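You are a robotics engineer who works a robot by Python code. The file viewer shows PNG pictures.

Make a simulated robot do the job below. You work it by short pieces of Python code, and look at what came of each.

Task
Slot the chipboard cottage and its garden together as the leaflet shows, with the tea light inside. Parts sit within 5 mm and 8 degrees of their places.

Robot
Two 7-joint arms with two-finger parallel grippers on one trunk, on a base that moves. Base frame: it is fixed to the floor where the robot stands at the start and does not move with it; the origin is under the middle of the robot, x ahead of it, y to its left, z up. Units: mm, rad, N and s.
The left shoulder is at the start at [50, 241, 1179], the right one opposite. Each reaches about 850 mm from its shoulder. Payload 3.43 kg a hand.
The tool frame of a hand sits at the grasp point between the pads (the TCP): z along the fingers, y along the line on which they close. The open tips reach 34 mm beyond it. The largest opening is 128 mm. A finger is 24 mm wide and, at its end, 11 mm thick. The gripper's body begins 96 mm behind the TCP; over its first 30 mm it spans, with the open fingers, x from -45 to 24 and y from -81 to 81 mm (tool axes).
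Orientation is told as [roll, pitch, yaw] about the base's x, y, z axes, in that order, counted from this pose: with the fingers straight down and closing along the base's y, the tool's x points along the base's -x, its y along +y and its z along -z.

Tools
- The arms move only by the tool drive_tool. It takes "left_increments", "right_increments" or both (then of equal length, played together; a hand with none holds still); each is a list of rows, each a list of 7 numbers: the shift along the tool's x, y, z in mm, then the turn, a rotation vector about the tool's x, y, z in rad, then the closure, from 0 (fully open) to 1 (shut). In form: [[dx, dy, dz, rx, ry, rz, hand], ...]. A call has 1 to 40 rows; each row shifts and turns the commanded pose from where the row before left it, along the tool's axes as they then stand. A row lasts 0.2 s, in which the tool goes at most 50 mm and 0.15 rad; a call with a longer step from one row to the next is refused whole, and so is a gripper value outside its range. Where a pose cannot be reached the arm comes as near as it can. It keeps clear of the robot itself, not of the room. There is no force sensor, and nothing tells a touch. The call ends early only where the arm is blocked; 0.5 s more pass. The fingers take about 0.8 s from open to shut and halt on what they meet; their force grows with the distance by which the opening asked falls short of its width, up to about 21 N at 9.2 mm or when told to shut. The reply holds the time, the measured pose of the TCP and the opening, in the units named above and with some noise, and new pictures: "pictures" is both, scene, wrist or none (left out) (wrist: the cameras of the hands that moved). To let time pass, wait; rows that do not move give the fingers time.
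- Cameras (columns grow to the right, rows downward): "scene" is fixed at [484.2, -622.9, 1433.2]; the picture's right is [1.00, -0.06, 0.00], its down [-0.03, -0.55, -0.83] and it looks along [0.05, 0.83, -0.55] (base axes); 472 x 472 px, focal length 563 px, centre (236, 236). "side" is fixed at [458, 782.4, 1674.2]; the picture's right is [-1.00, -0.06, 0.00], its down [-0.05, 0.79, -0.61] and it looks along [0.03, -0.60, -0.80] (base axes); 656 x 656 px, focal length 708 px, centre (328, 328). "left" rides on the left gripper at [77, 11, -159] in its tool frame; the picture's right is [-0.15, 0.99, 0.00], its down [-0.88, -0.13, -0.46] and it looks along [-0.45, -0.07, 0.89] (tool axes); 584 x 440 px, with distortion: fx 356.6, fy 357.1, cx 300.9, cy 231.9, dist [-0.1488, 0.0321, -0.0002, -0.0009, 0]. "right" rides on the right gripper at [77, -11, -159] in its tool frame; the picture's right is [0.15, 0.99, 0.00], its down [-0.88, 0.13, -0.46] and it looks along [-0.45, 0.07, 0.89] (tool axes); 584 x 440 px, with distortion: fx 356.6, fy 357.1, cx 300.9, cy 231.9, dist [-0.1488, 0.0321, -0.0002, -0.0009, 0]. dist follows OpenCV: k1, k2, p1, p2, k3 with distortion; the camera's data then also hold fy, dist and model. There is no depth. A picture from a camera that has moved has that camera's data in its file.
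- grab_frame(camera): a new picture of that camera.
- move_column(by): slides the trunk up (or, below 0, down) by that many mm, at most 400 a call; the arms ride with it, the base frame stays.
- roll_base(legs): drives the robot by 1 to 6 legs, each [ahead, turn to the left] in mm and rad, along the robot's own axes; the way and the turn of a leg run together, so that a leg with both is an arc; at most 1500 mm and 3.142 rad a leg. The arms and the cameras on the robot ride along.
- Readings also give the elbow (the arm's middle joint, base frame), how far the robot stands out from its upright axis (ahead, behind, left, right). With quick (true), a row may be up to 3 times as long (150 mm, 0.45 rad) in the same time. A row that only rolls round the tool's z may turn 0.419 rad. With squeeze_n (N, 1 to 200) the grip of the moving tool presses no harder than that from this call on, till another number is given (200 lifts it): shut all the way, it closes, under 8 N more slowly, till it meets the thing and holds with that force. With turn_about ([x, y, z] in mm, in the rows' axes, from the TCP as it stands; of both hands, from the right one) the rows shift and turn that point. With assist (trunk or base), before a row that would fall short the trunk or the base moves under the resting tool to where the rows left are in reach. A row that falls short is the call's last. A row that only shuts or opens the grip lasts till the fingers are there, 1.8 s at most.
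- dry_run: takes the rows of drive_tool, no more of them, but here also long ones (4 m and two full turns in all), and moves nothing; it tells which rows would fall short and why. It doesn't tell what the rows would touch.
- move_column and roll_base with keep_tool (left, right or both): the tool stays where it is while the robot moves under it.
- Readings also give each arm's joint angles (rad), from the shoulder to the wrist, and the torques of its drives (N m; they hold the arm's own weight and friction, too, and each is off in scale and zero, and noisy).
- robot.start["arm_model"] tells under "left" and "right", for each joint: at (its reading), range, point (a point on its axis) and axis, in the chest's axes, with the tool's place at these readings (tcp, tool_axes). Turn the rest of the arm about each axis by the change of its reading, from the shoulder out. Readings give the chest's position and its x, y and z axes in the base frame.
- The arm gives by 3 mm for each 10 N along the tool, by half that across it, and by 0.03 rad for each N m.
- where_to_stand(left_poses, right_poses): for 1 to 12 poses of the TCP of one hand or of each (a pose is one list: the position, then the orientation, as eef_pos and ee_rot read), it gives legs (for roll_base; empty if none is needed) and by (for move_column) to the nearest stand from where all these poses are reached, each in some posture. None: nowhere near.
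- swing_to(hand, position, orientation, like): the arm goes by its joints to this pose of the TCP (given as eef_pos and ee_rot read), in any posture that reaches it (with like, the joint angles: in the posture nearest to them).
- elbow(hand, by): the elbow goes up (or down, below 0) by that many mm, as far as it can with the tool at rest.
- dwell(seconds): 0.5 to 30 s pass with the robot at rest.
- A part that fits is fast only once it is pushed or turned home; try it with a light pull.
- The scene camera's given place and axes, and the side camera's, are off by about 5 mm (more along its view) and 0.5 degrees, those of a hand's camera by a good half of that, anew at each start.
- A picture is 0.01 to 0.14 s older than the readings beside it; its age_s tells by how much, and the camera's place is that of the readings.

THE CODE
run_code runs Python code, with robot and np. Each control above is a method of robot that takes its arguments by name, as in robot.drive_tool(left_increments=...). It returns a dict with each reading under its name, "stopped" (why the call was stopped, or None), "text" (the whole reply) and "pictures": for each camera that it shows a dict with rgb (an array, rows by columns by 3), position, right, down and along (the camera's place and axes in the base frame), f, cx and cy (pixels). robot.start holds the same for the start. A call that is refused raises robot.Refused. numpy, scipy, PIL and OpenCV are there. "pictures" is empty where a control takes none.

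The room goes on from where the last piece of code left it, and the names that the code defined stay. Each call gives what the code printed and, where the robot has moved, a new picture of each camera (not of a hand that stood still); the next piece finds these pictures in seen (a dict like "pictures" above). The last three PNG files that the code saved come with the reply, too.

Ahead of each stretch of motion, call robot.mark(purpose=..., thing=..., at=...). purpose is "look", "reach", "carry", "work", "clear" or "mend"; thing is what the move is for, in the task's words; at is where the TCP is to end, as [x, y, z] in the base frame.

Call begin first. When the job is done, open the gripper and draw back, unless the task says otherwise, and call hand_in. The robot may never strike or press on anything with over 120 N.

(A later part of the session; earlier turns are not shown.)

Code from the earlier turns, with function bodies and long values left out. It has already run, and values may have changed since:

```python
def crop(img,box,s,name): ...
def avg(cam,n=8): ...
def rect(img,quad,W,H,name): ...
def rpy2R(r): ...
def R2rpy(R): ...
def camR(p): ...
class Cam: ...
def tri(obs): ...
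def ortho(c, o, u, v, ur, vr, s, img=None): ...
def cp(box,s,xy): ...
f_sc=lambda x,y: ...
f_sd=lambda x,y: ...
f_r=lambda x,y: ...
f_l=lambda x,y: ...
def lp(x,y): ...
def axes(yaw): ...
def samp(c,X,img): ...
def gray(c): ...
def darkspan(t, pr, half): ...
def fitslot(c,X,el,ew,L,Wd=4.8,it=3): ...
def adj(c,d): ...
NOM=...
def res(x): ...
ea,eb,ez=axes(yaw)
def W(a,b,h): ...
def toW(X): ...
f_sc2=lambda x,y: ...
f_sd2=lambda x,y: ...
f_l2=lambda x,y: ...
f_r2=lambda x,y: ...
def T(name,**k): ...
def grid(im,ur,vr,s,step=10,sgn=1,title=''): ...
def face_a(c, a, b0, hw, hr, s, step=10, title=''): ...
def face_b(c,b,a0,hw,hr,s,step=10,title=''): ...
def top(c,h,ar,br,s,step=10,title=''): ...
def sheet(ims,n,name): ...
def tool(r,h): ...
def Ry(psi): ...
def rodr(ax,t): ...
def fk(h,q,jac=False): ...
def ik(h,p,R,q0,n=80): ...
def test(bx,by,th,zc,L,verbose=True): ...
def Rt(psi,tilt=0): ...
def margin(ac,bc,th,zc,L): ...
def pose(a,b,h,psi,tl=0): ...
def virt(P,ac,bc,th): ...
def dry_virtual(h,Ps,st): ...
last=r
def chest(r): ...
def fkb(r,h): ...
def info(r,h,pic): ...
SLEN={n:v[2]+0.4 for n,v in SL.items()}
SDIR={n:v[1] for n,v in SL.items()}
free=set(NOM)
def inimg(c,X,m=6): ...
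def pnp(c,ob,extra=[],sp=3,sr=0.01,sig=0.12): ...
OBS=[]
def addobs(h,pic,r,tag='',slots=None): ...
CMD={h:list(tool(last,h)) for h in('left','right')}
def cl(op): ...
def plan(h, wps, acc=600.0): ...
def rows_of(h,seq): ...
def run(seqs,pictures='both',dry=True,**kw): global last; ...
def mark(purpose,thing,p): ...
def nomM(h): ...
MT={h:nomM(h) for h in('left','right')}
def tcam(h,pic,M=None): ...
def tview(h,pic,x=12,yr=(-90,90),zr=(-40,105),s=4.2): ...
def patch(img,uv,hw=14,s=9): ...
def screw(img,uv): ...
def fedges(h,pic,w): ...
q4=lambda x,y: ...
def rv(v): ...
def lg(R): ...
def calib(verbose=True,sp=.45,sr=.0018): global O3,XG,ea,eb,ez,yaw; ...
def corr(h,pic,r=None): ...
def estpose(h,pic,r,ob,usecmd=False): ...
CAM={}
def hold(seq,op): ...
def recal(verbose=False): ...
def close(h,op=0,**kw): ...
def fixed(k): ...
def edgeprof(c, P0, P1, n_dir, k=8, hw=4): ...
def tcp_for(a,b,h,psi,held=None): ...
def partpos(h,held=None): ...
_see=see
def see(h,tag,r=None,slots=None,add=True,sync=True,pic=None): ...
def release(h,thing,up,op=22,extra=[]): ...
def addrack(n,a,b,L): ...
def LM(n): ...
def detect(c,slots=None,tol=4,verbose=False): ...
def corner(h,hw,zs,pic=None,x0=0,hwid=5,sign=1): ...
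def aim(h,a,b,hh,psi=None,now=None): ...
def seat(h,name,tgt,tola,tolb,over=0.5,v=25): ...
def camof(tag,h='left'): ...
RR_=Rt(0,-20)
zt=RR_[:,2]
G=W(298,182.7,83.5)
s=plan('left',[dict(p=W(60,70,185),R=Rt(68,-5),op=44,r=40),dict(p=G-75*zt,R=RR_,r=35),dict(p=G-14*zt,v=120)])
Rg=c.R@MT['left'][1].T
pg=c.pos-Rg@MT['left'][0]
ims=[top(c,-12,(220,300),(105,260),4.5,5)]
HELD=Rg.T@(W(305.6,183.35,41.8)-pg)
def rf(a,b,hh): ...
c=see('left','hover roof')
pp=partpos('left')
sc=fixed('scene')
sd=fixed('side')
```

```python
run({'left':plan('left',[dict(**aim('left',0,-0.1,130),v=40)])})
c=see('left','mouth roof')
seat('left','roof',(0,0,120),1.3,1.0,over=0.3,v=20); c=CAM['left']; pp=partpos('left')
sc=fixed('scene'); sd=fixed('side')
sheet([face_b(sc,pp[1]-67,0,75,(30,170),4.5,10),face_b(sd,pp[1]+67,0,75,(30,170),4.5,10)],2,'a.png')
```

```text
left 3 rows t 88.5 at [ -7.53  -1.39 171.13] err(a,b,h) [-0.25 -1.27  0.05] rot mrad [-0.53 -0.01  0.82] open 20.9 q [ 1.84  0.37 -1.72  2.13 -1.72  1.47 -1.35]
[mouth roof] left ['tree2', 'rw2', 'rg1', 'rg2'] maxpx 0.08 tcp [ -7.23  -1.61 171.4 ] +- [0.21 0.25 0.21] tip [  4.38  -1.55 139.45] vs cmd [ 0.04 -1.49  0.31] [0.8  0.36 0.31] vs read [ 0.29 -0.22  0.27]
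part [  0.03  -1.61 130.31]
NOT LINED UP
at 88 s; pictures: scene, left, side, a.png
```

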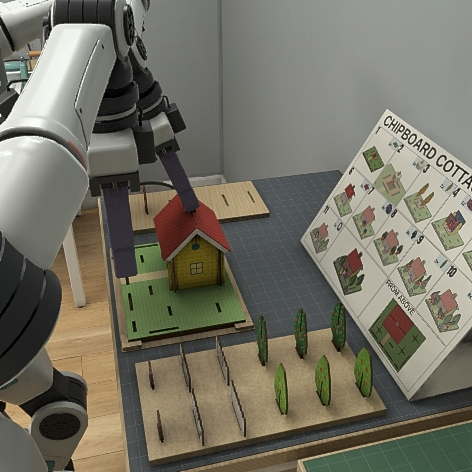

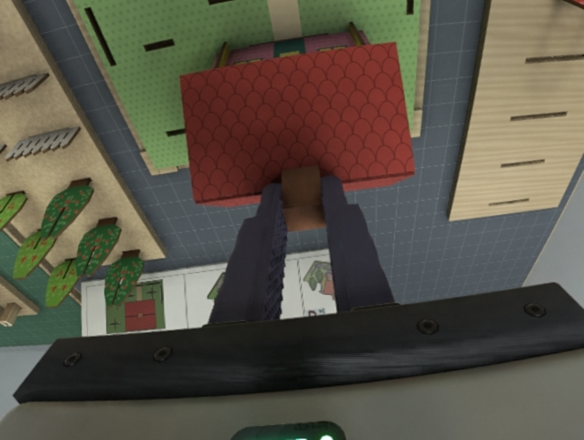

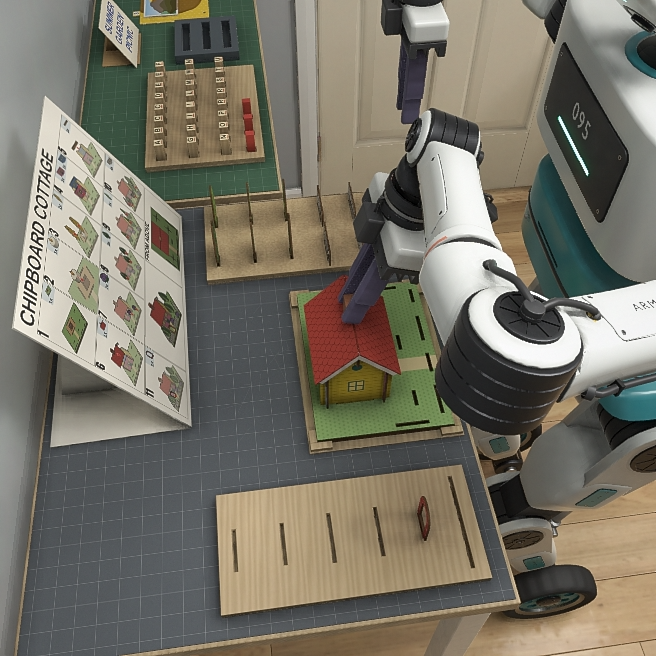

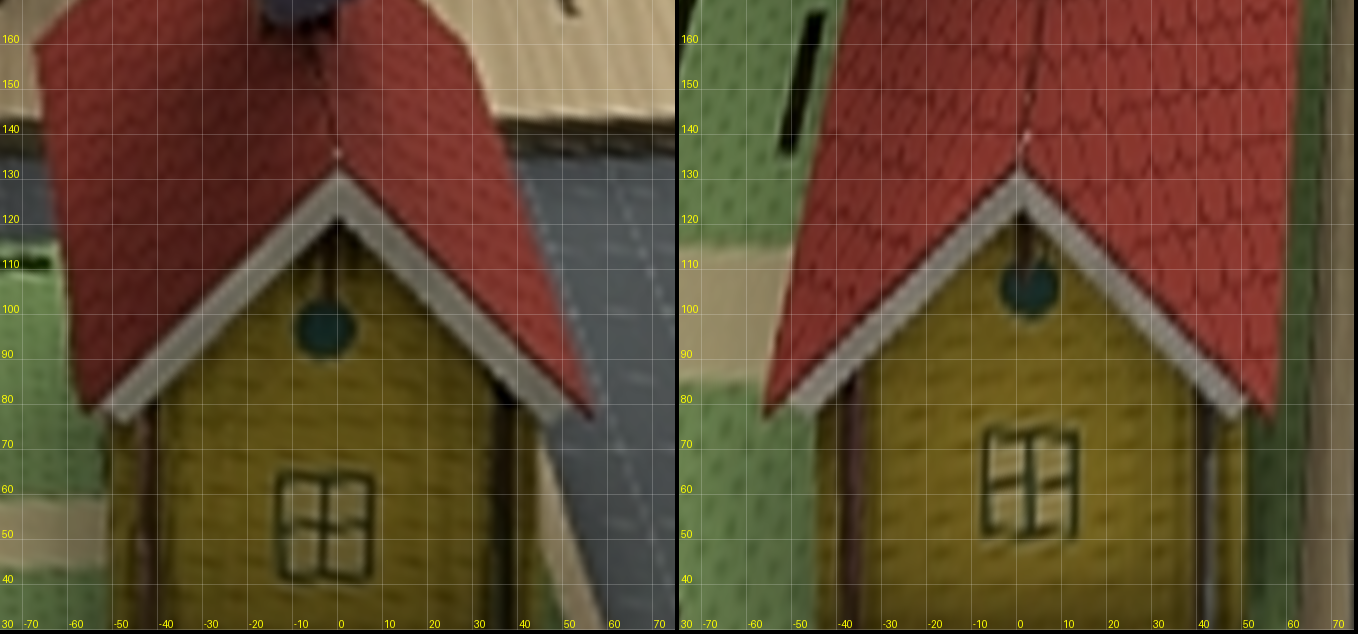

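```python
run({'left':plan('left',[dict(**aim('left',0,-0.2,128.5),v=15,r=0.7),dict(**aim('left',0,-0.2,120),v=18)])})
c=see('left','on roof'); pp=partpos('left'); print(pp)
sc=fixed('scene'); sd=fixed('side')
sheet([face_b(sc,pp[1]-67,0,75,(30,170),4.5,10),face_b(sd,pp[1]+67,0,75,(30,170),4.5,10)],2,'a.png')
```

```text
left 4 rows t 89.6 at [ -6.14  -0.53 160.13] err(a,b,h) [ 1.12 -0.34 -0.96] rot mrad [-0.77 -0.11  0.72] open 20.9 q [ 1.82  0.37 -1.74  2.13 -1.75  1.45 -1.35]
[on roof] left ['tree2', 'rw2', 'rg2'] maxpx 0.10 tcp [ -6.23  -0.23 161.02] +- [0.2  0.3  0.25] tip [  5.36  -0.15 129.06] vs cmd [ 1.04 -0.04 -0.06] [1.14 1.16 0.61] vs read [-0.09  0.3   0.89]
[  1.    -0.21 119.93]
at 90 s; pictures: scene, left, side, a.png
```

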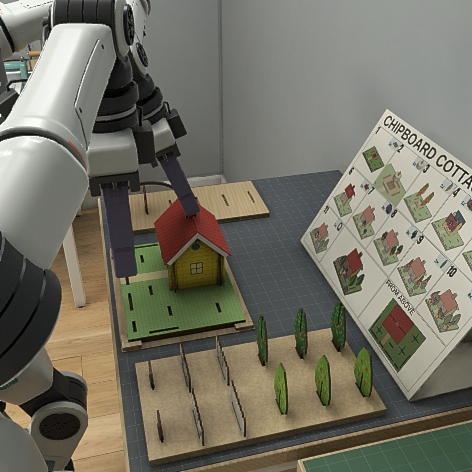

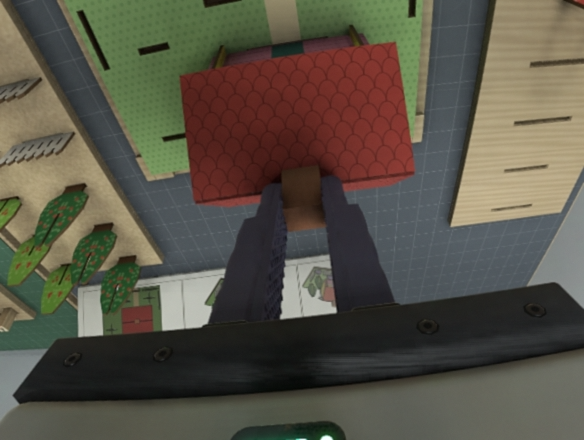

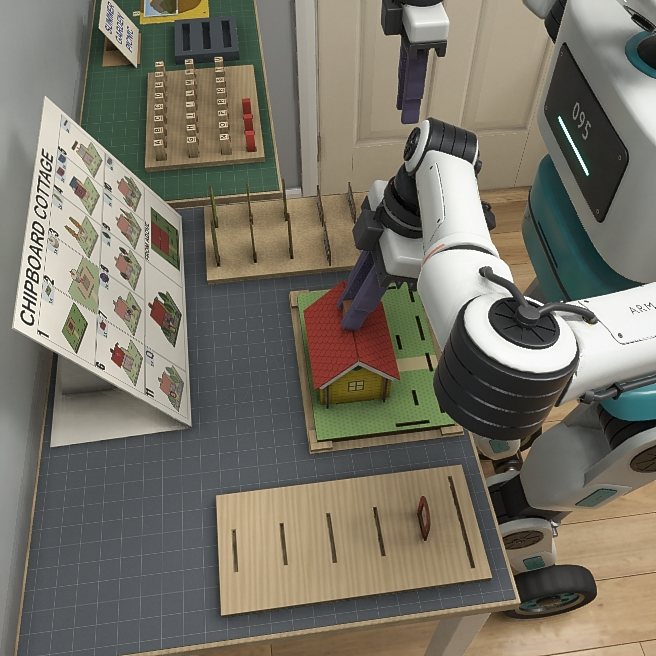

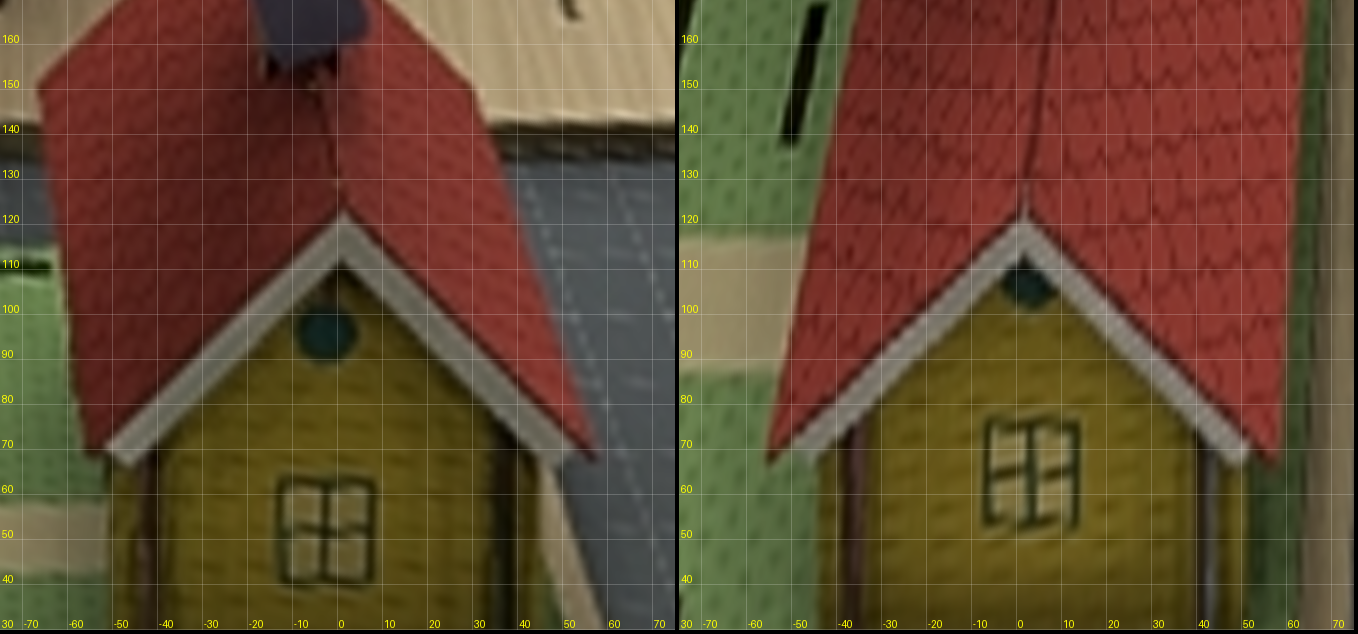

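```python
h='left'; p=CMD[h][0]
mark('clear','roof',p-45*RR_[:,2])
run({h:[(CMD[h][0],CMD[h][1],cl(38))]+plan(h,[dict(p=p-45*RR_[:,2],op=38)])})
c=see('left','clear roof')
see('right','park',add=False,pic=robot.grab_frame(camera='right')['pictures']['right'],slots=['fenFR','bushA','tree2','arch','fenR','bushB','tree3'])
mark('reach','bush',W(-105,-245,42))
sl_=plan('left',[dict(p=W(-45,190,215),R=Rt(50,-8),op=22,r=60),dict(p=W(-70,350,180),R=Rt(90))])
sr_=plan('right',[dict(p=W(-105,-245,115),R=Rt(-90),op=22,r=30),dict(p=W(-105,-245,43),v=130)])
run({'left':sl_,'right':sr_})
c=see('right','at bush1')
sc=fixed('scene'); sd=fixed('side')
sheet([top(c,-3,(-130,10),(-380,-200),4,5),face_b(sc,-67,0,75,(30,170),4,10),face_b(sd,67,0,75,(30,170),4,10)],3,'a.png')
```

```text
left 4 rows t 91.0 at [-21.9    0.63 204.03] err(a,b,h) [-0.28  0.86  0.72] rot mrad [-1.11 -0.46  0.54] open 38.1 q [ 1.91  0.38 -1.66  2.16 -1.62  1.5  -1.35]
[clear roof] left ['tree2', 'rw2', 'tree3', 'fenR', 'rw1', 'rg1', 'rg2'] maxpx 0.21 tcp [-21.28   0.58 203.6 ] +- [0.2  0.24 0.14] tip [ -9.63   0.6  171.66] vs cmd [0.34 0.81 0.29] [-0.79 -1.07 -0.18] vs read [ 0.62 -0.05 -0.43]
[park] right ['fenFR', 'bushA', 'arch', 'fenR', 'bushB', 'tree3'] maxpx 0.12 tcp [-121.58 -277.5   260.96] +- [0.32 0.28 0.39] tip [-121.45 -277.66  226.96] vs cmd [ 0.12 -0.29 -0.72] [ 0.96  1.38 -0.38] vs read [ 0.34 -0.11 -0.67]
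left 16 rows t 94.7 at [-70.97 350.12 180.53] err(a,b,h) [-0.97  0.12  0.53] rot mrad [-3.    2.01 -4.43] open 22.1 q [ 1.9   1.57 -1.71  2.19 -1.46  1.72 -0.92]
right 16 rows t 94.7 at [-105.35 -244.81   44.53] err(a,b,h) [-0.35  0.19  1.53] rot mrad [7.99 5.02 5.18] open 21.9 q [ 1.45  1.01 -1.79  2.38 -1.85  1.39 -0.19]
[at bush1] right [] maxpx 0.00 tcp [-105.55 -244.99   44.46] +- [0.45 0.45 0.43] tip [-105.68 -244.74   10.46] vs cmd [-0.55  0.01  1.46] [7.47 3.77 4.51] vs read [-0.2  -0.18 -0.08]
at 95 s; pictures: scene, right, left, side
```

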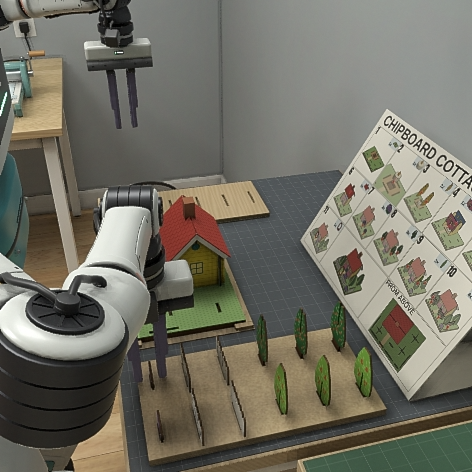

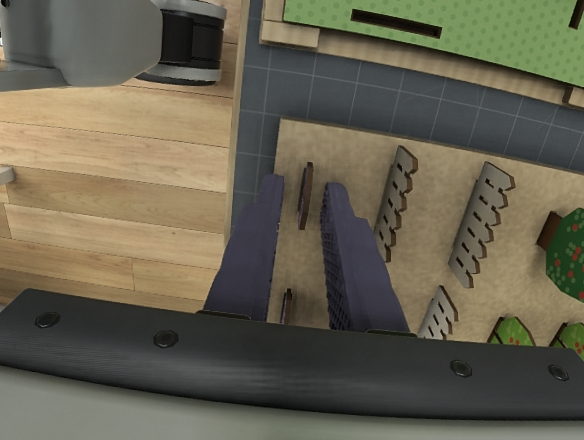

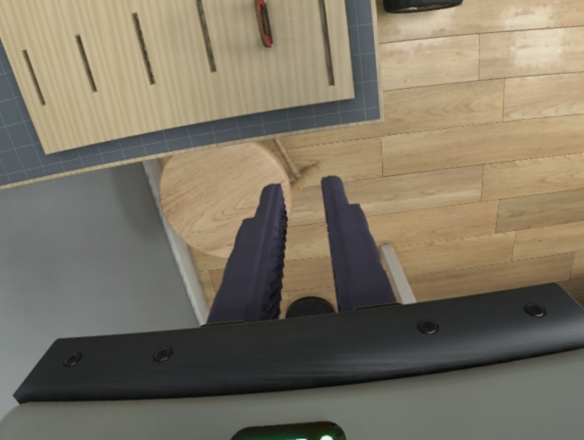

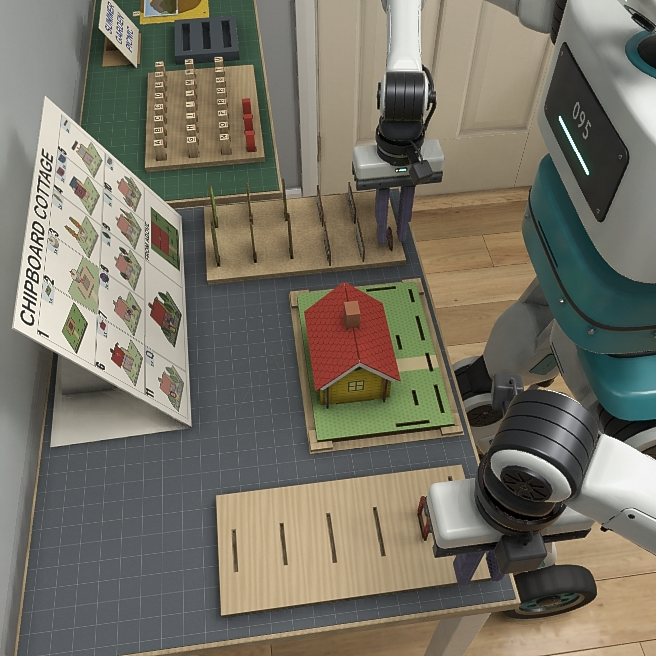

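```python
detect(c,['fenR'],verbose=True)
sheet([top(c,-3,(-130,10),(-345,-200),5,5),face_a(c,-1.5,-245,45,(-10,45),8,5),face_b(sc,-67,0,75,(30,170),4,10),face_b(sd,67,0,75,(30,170),4,10)],2,'a.png')
crop(c.rgb,(260,140,350,250),9,'b.png')
```

```text
fenR [1.34 0.53 0.  ] 1.1376908425256858 5.665298837969642
at 95 s; pictures: a.png, b.png
```

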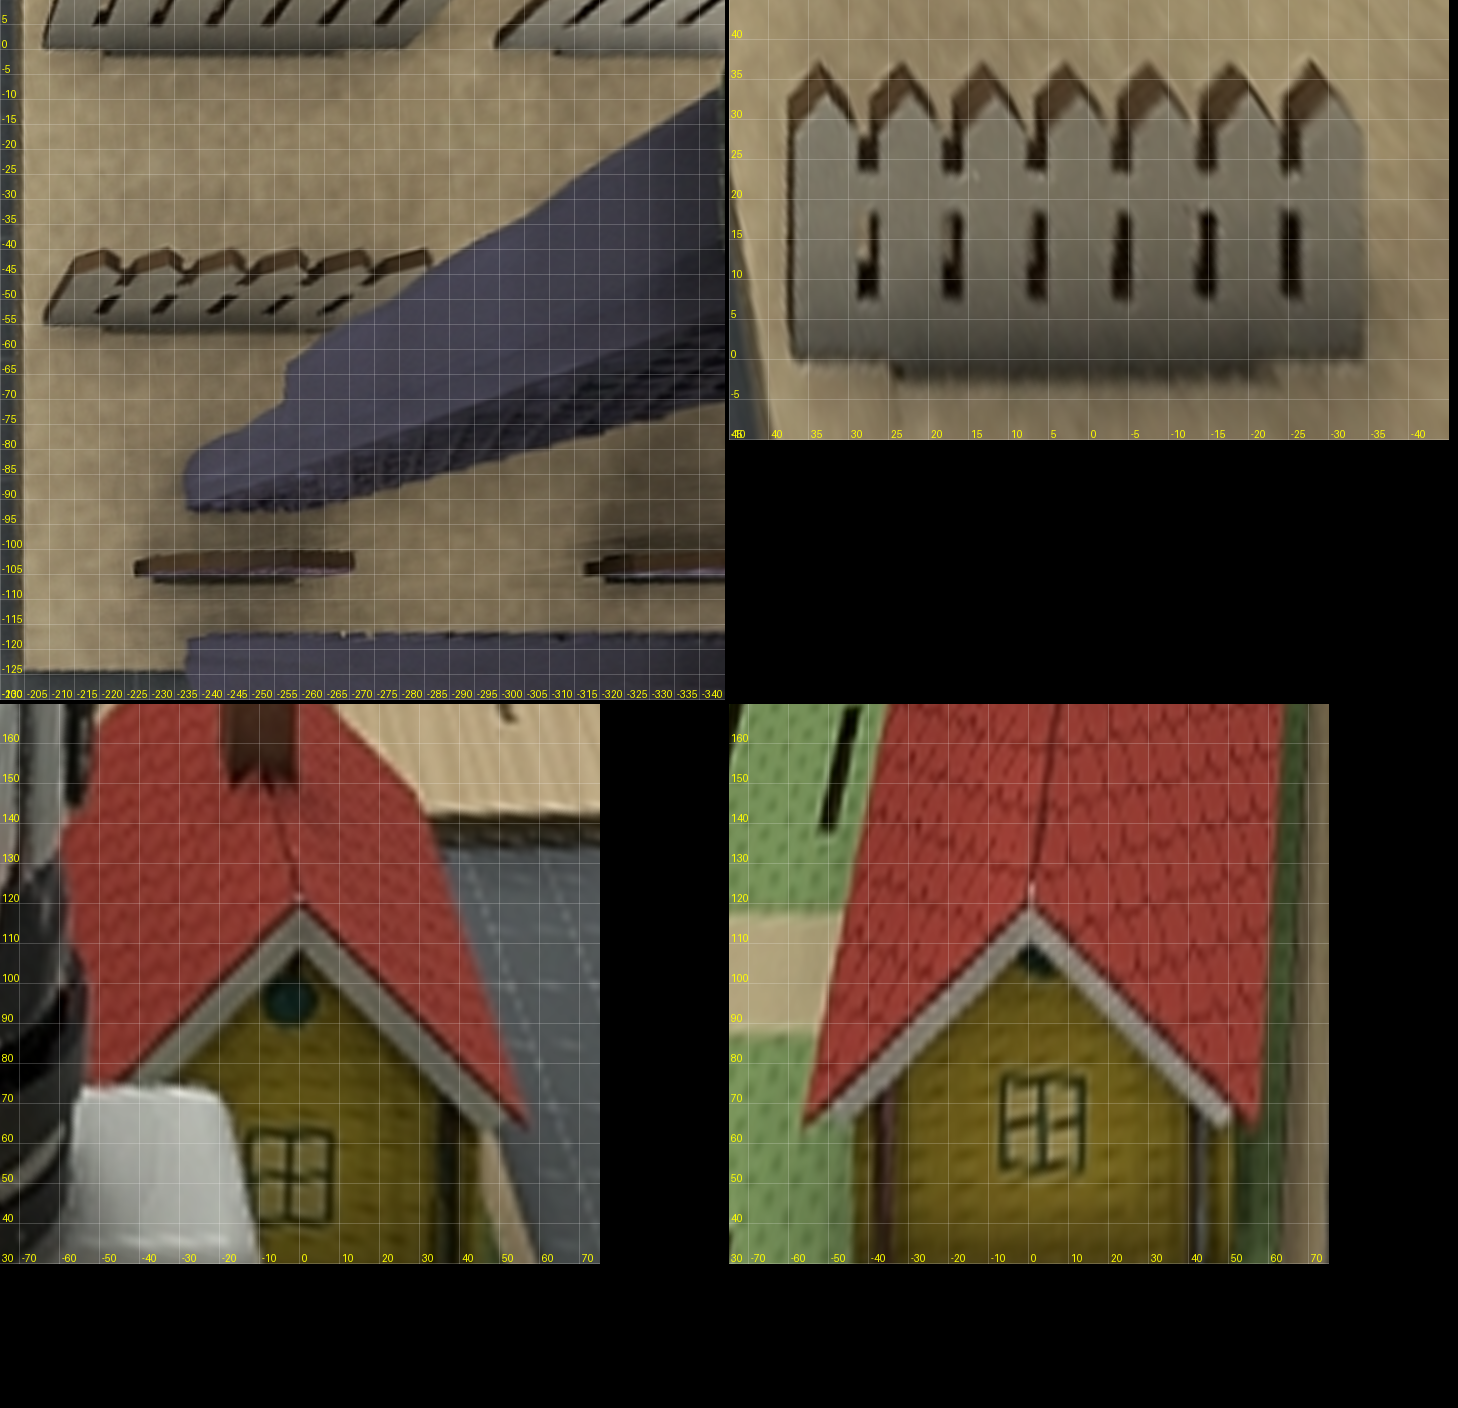

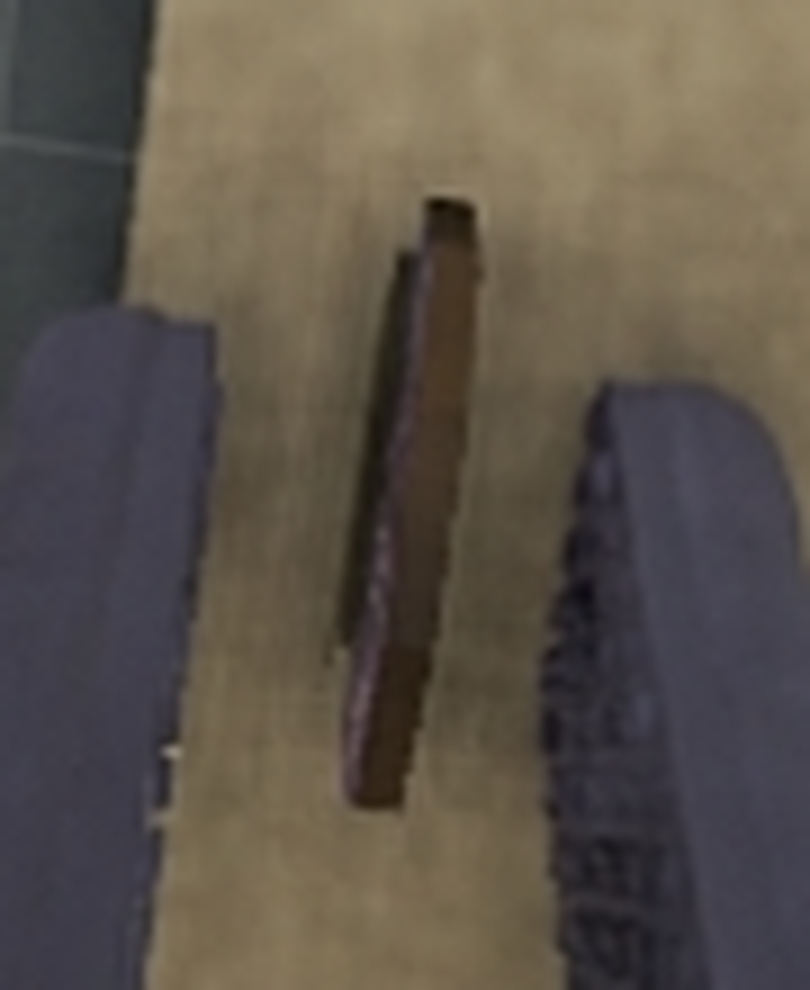

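```python
def detect(c,slots=None,tol=4,verbose=False):
    out={}; bias=0.5 if (c.rgb.shape[1]==584 and c.p.get('_h','')=='right') else 0
    for n in (slots or free):
        X=LM(n); el,ew=(eb,ea) if SDIR[n]=='b' else (ea,eb); L=SLEN[n]
        if not(inimg(c,X+el*(L/2+4)) and inimg(c,X-el*(L/2+4))): continue
        try: r=fitslot(c,X,el,ew,L)
        except Exception as e: r=None
        if r is None: continue
        if verbose: print(n,toW(r[0])-toW(X),r[1]-L,r[2])
        if abs(r[1]-L-bias)<1.0 and 4.4<r[2]<5.8+bias/2 and np.linalg.norm(r[0]-X)<tol: out[n]=c.proj(r[0])
    return out
def see(h,tag,r=None,slots=None,add=True,sync=True,pic=None,g=0.3):
    pic=pic or (r or last)['pictures'][h]; pic['_h']=h
    Rold=CMD[h][1].copy(); c=_see(h,tag,r,slots,add,sync,pic)
    if sync: CMD[h][1]=rv(g*lg(CMD[h][1]@Rold.T))@Rold
    return c
OBS.pop(); c=see('right','at bush1',g=0.7)
run({'right':hold(plan('right',[dict(p=W(-105.1,-245,42.5),R=Rt(-90),v=30)]),0)})
c=see('right','grip bush1'); assert 1<last['right_opening']<5
sheet([top(c,-3,(-130,10),(-345,-200),6,5)],1,'a.png')
```

```text
[at bush1] right ['fenR'] maxpx 0.02 tcp [-106.77 -245.51   44.4 ] +- [0.18 0.12 0.42] tip [-106.91 -245.27   10.4 ] vs cmd [-1.22 -0.52 -0.06] [4.94 3.15 3.82] vs read [-1.42 -0.7  -0.13]
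right 2 rows t 95.6 at [-106.22 -244.55   41.63] err(a,b,h) [-1.12  0.45 -0.87] rot mrad [ 0.    5.   -1.84] open 2.2 q [ 1.44  0.99 -1.8   2.37 -1.85  1.39 -0.18]
[grip bush1] right ['fenR'] maxpx 0.01 tcp [-105.38 -244.61   41.98] +- [0.19 0.11 0.45] tip [-105.54 -244.59    7.98] vs cmd [-0.28  0.39 -0.52] [ 0.36  4.8  -3.53] vs read [ 0.84 -0.06  0.35]
at 96 s; pictures: scene, right, side, a.png
```

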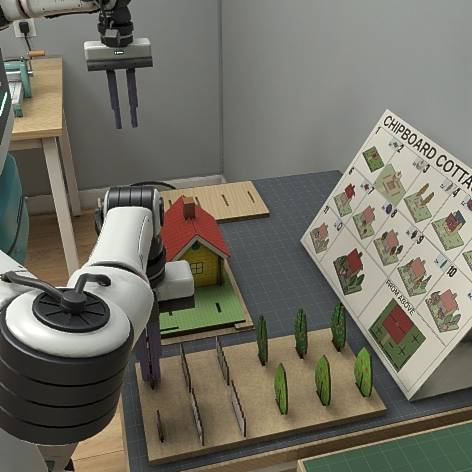

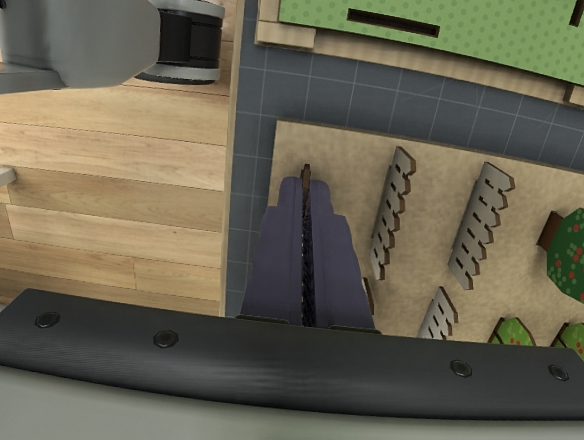

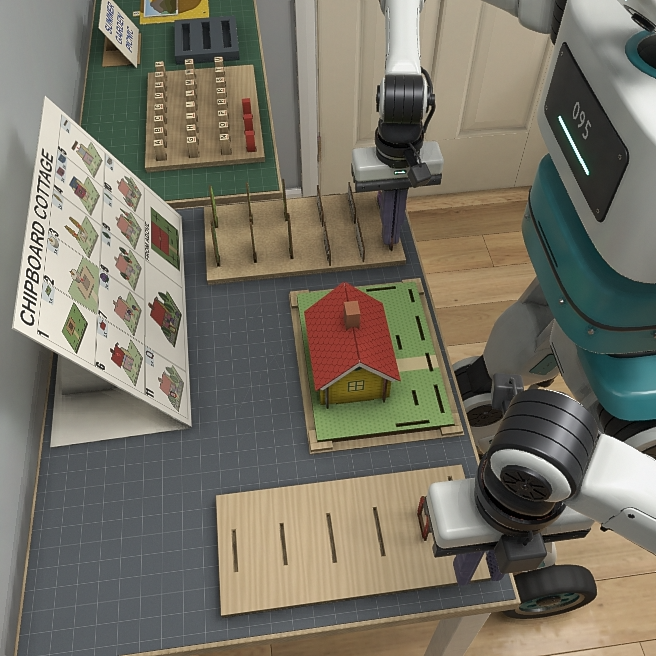

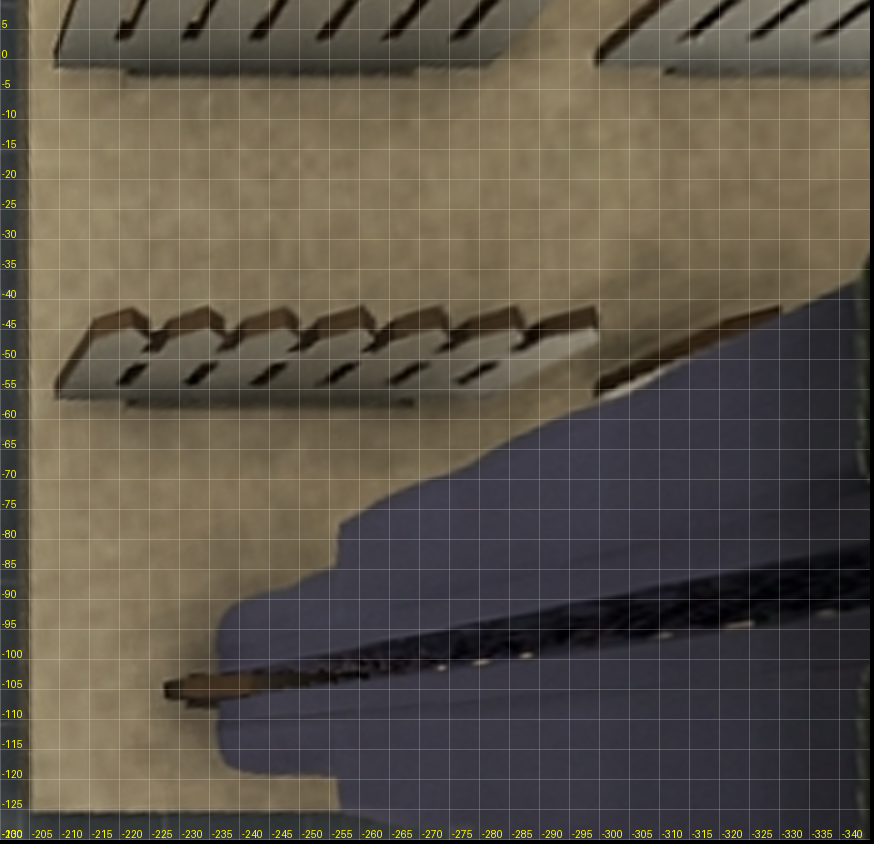

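```python
p=toW(CMD['right'][0]); HELD=np.array([-245.05-p[1],0,p[2]+3]); print(HELD,corner('right',17.5,HELD[2]))
mark('carry','bush',tcp_for(-81,-41,0,-90))
run({'right':plan('right',[dict(p=W(p[0],p[1],p[2]+40),r=22,v=150),dict(p=tcp_for(-90,-62,36,-90),R=Rt(-90),r=14),dict(p=tcp_for(-83,-45,16,-90),v=70)])})
addrack('rb1',-105,-245,27.8)
c=see('right','hover bushA'); pp=partpos('right'); print(pp,corner('right',17.5,HELD[2]))
detect(c,[n for n in free if n in NOM],verbose=True)
sheet([top(c,0,(-135,-30),(-130,10),6,5)],1,'a.png')
```

```text
[-0.44  0.   44.98] (-0.3, 124)
right 9 rows t 97.8 at [-84.44 -42.46  60.13] err(a,b,h) [-1.44  2.09 -0.85] rot mrad [ 0.    5.   -1.84] open 2.2 q [ 1.46  0.25 -1.7   1.99 -1.73  1.47  0.17]
[hover bushA] right ['bushB', 'arch', 'fenFR'] maxpx 0.10 tcp [-84.24 -42.84  60.42] +- [0.1  0.1  0.23] tip [-84.42 -42.86  26.42] vs cmd [-1.24  1.71 -0.56] [-0.42  5.36 -4.66] vs read [ 0.2  -0.38  0.29]
[-84.48 -43.31  15.44] (2.1, 99)
bushB [0.02 0.05 0.  ] 1.0010525583188432 5.415783565775783
arch [-0.06  0.02  0.  ] 1.1281235998057753 5.688850594190532
fenFR [ 0.05 -0.05  0.  ] 0.8571464237099136 5.663073147620542
at 98 s; pictures: scene, right, side, a.png
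```

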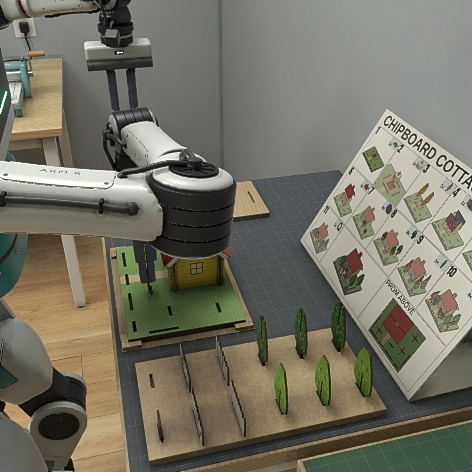

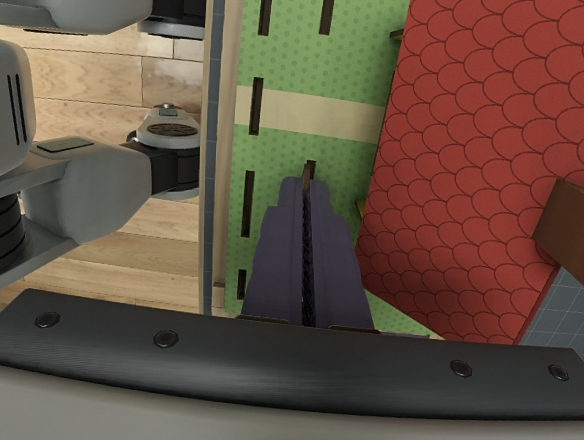

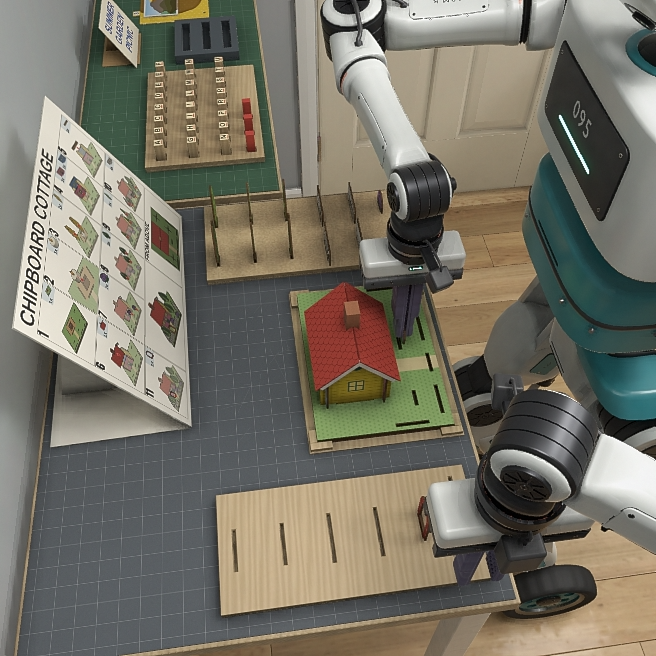

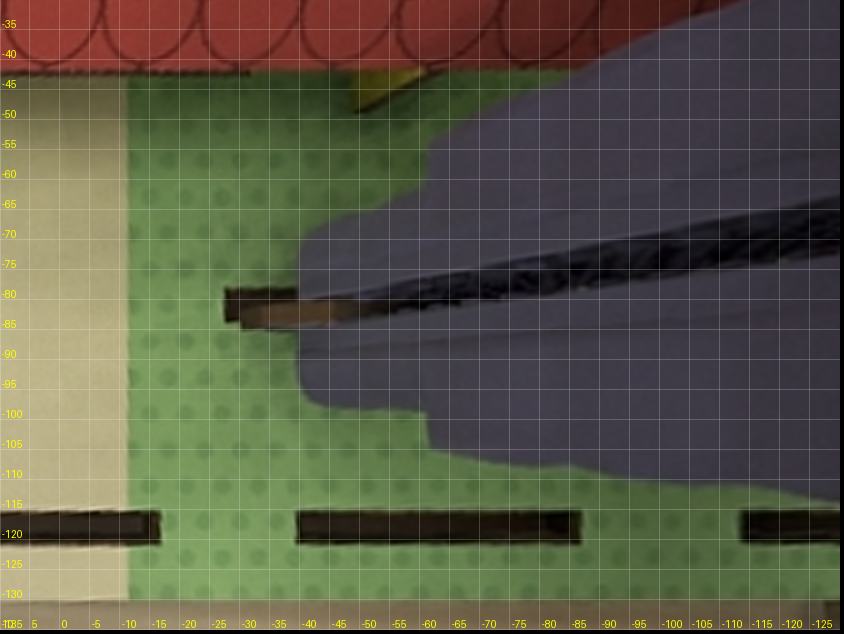

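```python
def place(h,name,tgt,psi,tol_lat=0.6,tol_len=0.9,mouth=9.8,tries=3):
    tola,tolb=(tol_lat,tol_len) if SDIR[name]=='b' else (tol_len,tol_lat)
    tg=np.array(tgt,float); hh=mouth
    for k in range(tries):
        pp=partpos(h)
        if k==0: w=aim(h,tg[0],tg[1],hh,psi)
        else:
            e=tg-pp[:2]; w=aim(h,*(pp[:2]+0.9*e*(np.abs(e)>0.3)),max(pp[2]-0.6,9.0))
        run({h:plan(h,[dict(**w,v=30)])}); see(h,f'mouth {name} {k}')
        if seat(h,name,tg,tola,tolb): free.discard(name); return True
    return False
ok=place('right','bushA',(-81,-41),-90)
c=CAM['right']; sheet([top(c,0,(-135,-30),(-130,10),5,5)],1,'a.png')
```

```text
right 2 rows t 98.5 at [-81.04 -41.17  55.13] err(a,b,h) [-0.21 -0.63  0.35] rot mrad [-1.   -0.    5.16] open 2.2 q [ 1.45  0.24 -1.71  1.97 -1.75  1.46  0.16]
[mouth bushA 0] right ['bushB', 'arch', 'fenFR'] maxpx 0.09 tcp [-80.6  -41.18  55.88] +- [0.1  0.1  0.24] tip [-80.56 -41.31  21.88] vs cmd [ 0.23 -0.64  1.1 ] [-3.65 -1.    3.88] vs read [ 0.44 -0.01  0.75]
part [-80.55 -41.79  10.9 ]
right 3 rows t 99.4 at [-80.3  -40.5   45.03] err(a,b,h) [0.3  0.68 0.55] rot mrad [2.09 2.31 4.  ] open 2.2 q [ 1.44  0.24 -1.73  1.96 -1.77  1.45  0.15]
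[in bushA] right ['bushB', 'arch', 'fenFR'] maxpx 0.11 tcp [-80.84 -40.8   45.28] +- [0.09 0.09 0.22] tip [-80.86 -40.83  11.28] vs cmd [-0.24  0.38  0.8 ] [0.27 1.13 1.15] vs read [-0.54 -0.3   0.25]
seated at [-80.87 -41.28   0.3 ]
at 99 s; pictures: scene, right, side, a.png
```

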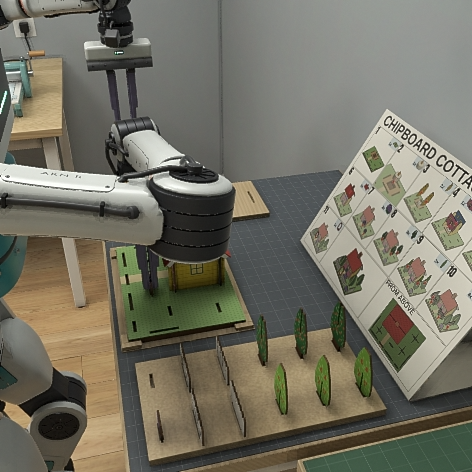

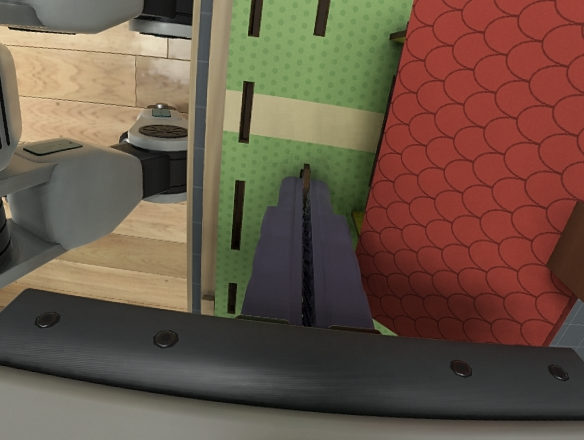

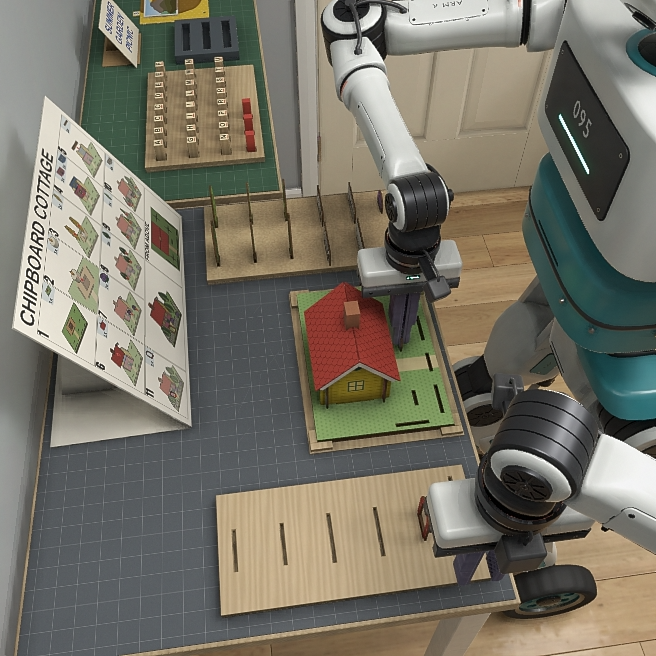

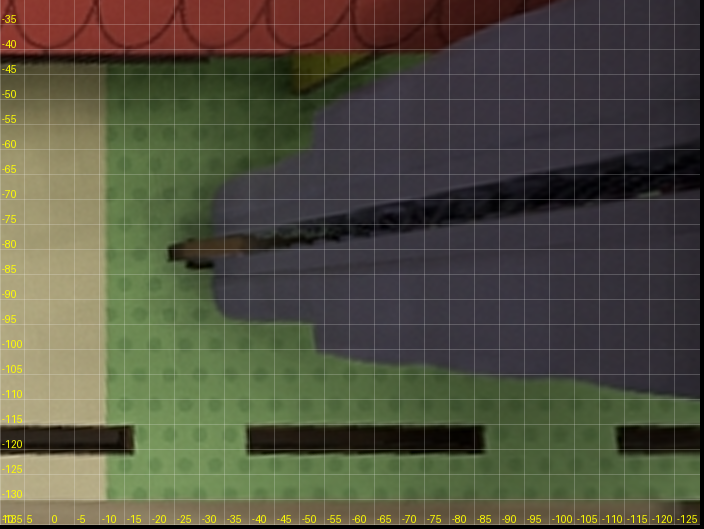

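```python
h='right'; p=CMD[h][0]-0.7*ea+36*ez
mark('clear','bush',p)
run({h:[(CMD[h][0],CMD[h][1],cl(8.5))]+plan(h,[dict(p=p,op=8.5)])})
c=see('right','clear bushA'); A_=top(c,0,(-135,-30),(-130,10),4,5)
recal(); see('right','clear bushA',add=False)
mark('reach','bush',W(-105,-335,42))
run({h:plan(h,[dict(p=W(-95,-120,88),op=8.5,r=30),dict(p=W(-105,-335,100),R=Rt(-90),op=22,r=28),dict(p=W(-105,-335,43),v=130)])})
c=see('right','at bush2')
sheet([A_,top(c,-3,(-130,10),(-370,-200),5,5)],2,'a.png')
```

```text
right 4 rows t 101.0 at [-78.8  -41.7   79.83] err(a,b,h) [ 2.74 -0.9  -1.45] rot mrad [2.01 1.97 1.65] open 8.2 q [ 1.49  0.25 -1.67  1.99 -1.69  1.5   0.16]
[clear bushA] right ['bushB', 'arch', 'fenFR'] maxpx 0.12 tcp [-79.39 -41.81  79.84] +- [0.13 0.12 0.24] tip [-79.44 -41.81  45.84] vs cmd [ 2.14 -1.01 -1.45] [0.88 1.31 1.76] vs read [-0.6  -0.11  0.01]
O [458.5  211.76 814.72] +- [0.09 0.09 0.6 ] yaw 10.771 +- 0.03
left [  77.58   10.52 -161.67] [-2.07 -2.58 -2.51] +- [0.14 0.09 0.6 ] [0.46 0.46 0.5 ]
right [  73.78  -10.71 -154.41] [ 1.   -4.16  1.48] +- [0.17 0.13 0.61] [0.81 0.8  0.77]
[clear bushA] right ['bushB', 'arch', 'fenFR'] maxpx 0.12 tcp [-79.39 -41.61  80.05] +- [0.13 0.12 0.24] tip [-79.44 -41.6   46.05] vs cmd [ 0.1   0.24 -0.14] [1.03 0.79 2.22] vs read [-0.5   0.14 -0.14]
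right 11 rows t 103.8 at [-107.3  -335.52   42.68] err(a,b,h) [-2.3  -0.52 -0.32] rot mrad [ 1.  -0.  -3.2] open 21.9 q [ 1.43  1.35 -1.77  2.37 -1.84  1.36 -0.53]
[at bush2] right [] maxpx 0.00 tcp [-107.31 -335.63   42.74] +- [0.45 0.45 0.41] tip [-107.3  -335.63    8.74] vs cmd [-2.31 -0.63 -0.26] [ 0.   -0.55 -2.81] vs read [-0.02 -0.11  0.05]
at 104 s; pictures: scene, right, side, a.png
```

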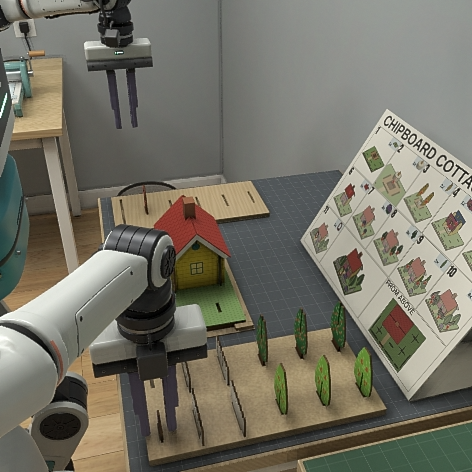

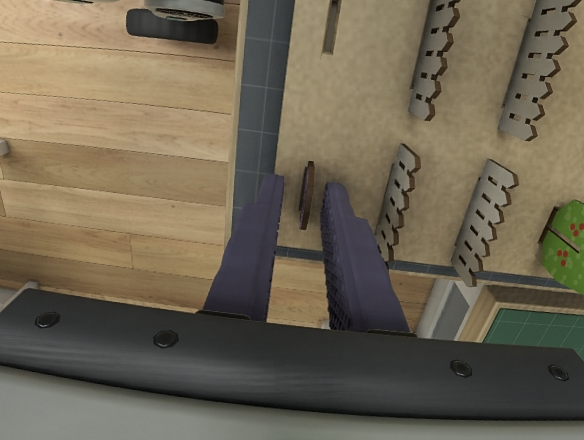

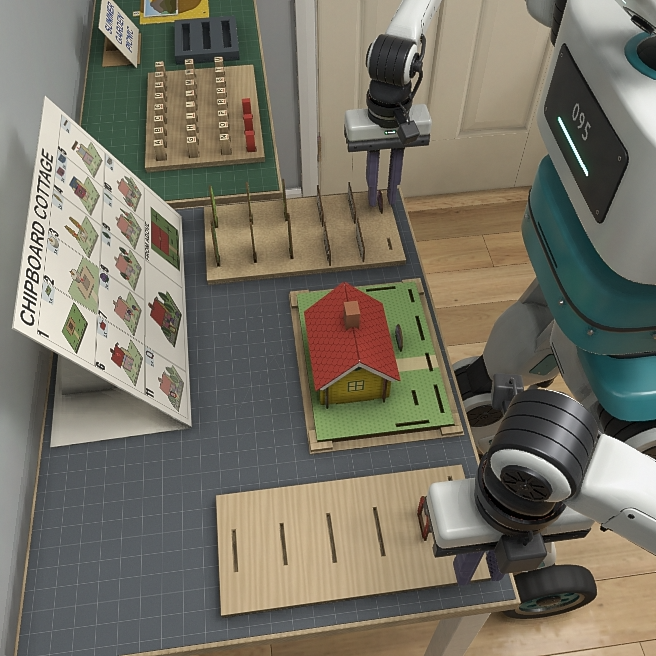

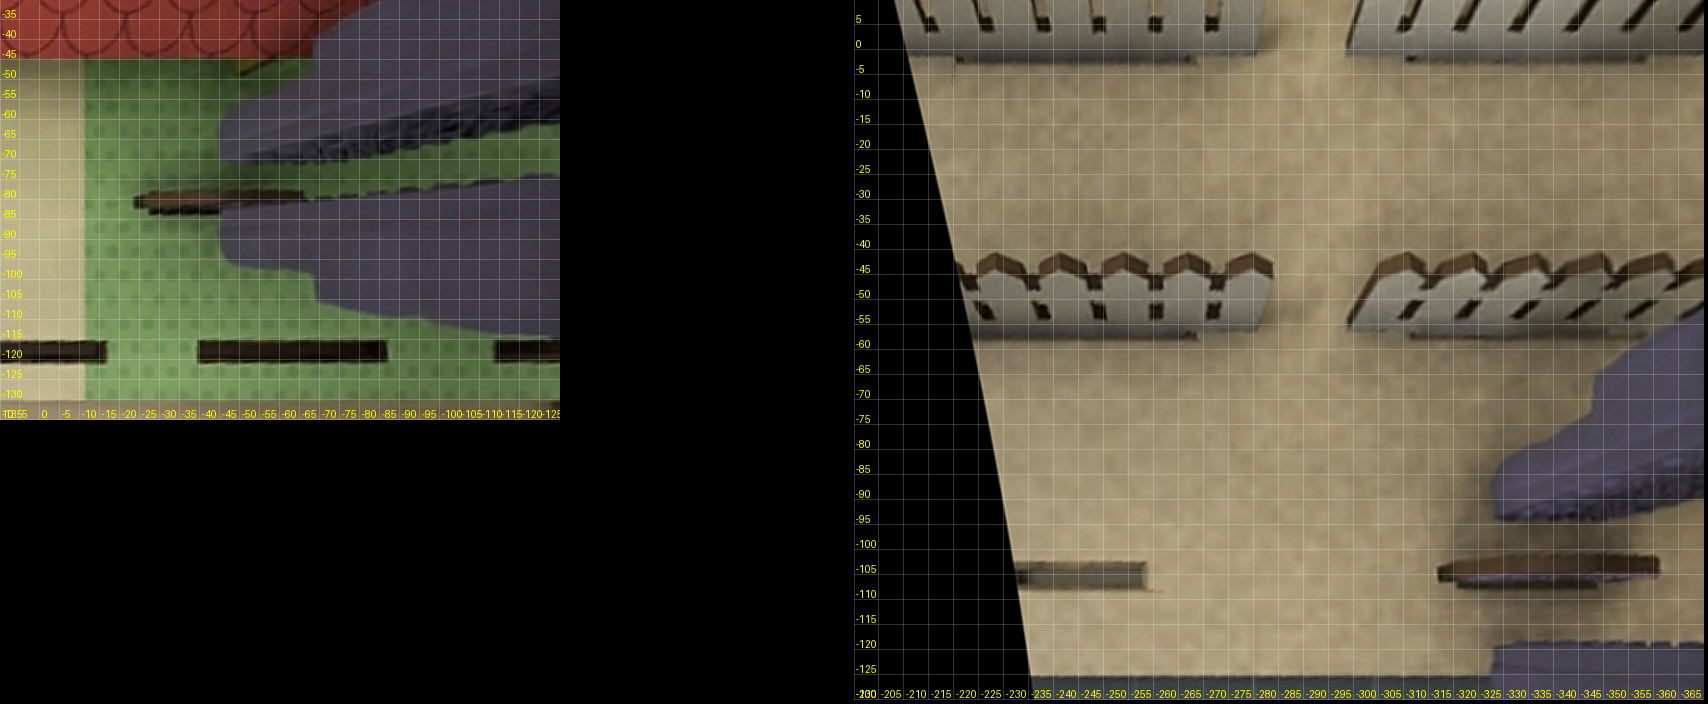

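```python
_see2=see
def see(h,tag,r=None,slots=None,add=True,sync=True,pic=None,g=0.3,gp=1.0):
    pold=CMD[h][0].copy(); c=_see2(h,tag,r,slots,add,sync,pic,g)
    if sync: CMD[h][0]=pold+gp*(CMD[h][0]-pold)
    return c
def tcpnow(h):
    c=CAM[h]; R=c.R@MT[h][1].T; return toW(c.pos-R@MT[h][0])
run({h:hold(plan(h,[dict(p=W(-105,-334.8,42.5),R=Rt(-90),v=30)]),0)})
c=see('right','grip bush2'); assert 1<last['right_opening']<5
p=tcpnow(h); x,_=corner(h,17.5,p[2]+3); HELD=np.array([x-0.1,0,p[2]+3]); print(HELD,-335-p[1])
A_=top(c,-3,(-130,10),(-370,-200),4,5)
mark('carry','bush',tcp_for(-118,-127.1,0,-90))
run({h:plan(h,[dict(p=W(p[0],p[1],p[2]+40),r=22,v=150),dict(p=tcp_for(-122,-150,36,-90),R=Rt(-90),r=14),dict(p=tcp_for(-119.5,-131.5,16,-90),v=70)])})
addrack('rb2',-105,-335,27.8)
c=see('right','hover bushB'); pp=partpos('right'); print(pp,corner('right',17.5,HELD[2]))
sheet([A_,top(c,0,(-135,-30),(-170,-30),5,5)],2,'a.png')
```

```text
right 2 rows t 104.7 at [-104.92 -333.73   43.38] err(a,b,h) [0.08 1.07 0.88] rot mrad [ 1.   2.  -3.2] open 2.3 q [ 1.43  1.34 -1.77  2.36 -1.84  1.36 -0.53]
[grip bush2] right [] maxpx 0.00 tcp [-105.24 -334.19   43.06] +- [0.46 0.56 0.47] tip [-105.3  -334.18    9.06] vs cmd [-0.24  0.61  0.56] [ 0.11  1.79 -2.7 ] vs read [-0.32 -0.46 -0.33]
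[-0.35  0.   46.06] -0.8144827850071579
right 9 rows t 107.0 at [-118.26 -128.83   61.38] err(a,b,h) [ 1.24  2.32 -0.67] rot mrad [ 1.  -0.  -3.2] open 1.9 q [ 1.47  0.55 -1.73  2.3  -1.78  1.47  0.19]
[hover bushB] right ['tree3', 'fenFR', 'tree2'] maxpx 0.06 tcp [-118.25 -130.03   60.47] +- [0.09 0.1  0.25] tip [-118.29 -130.04   26.47] vs cmd [ 1.25  1.12 -1.59] [-0.28  0.96 -6.38] vs read [ 0.01 -1.2  -0.92]
[-118.3  -130.39   14.41] (3.15, 111)
at 107 s; pictures: scene, right, side, a.png
```

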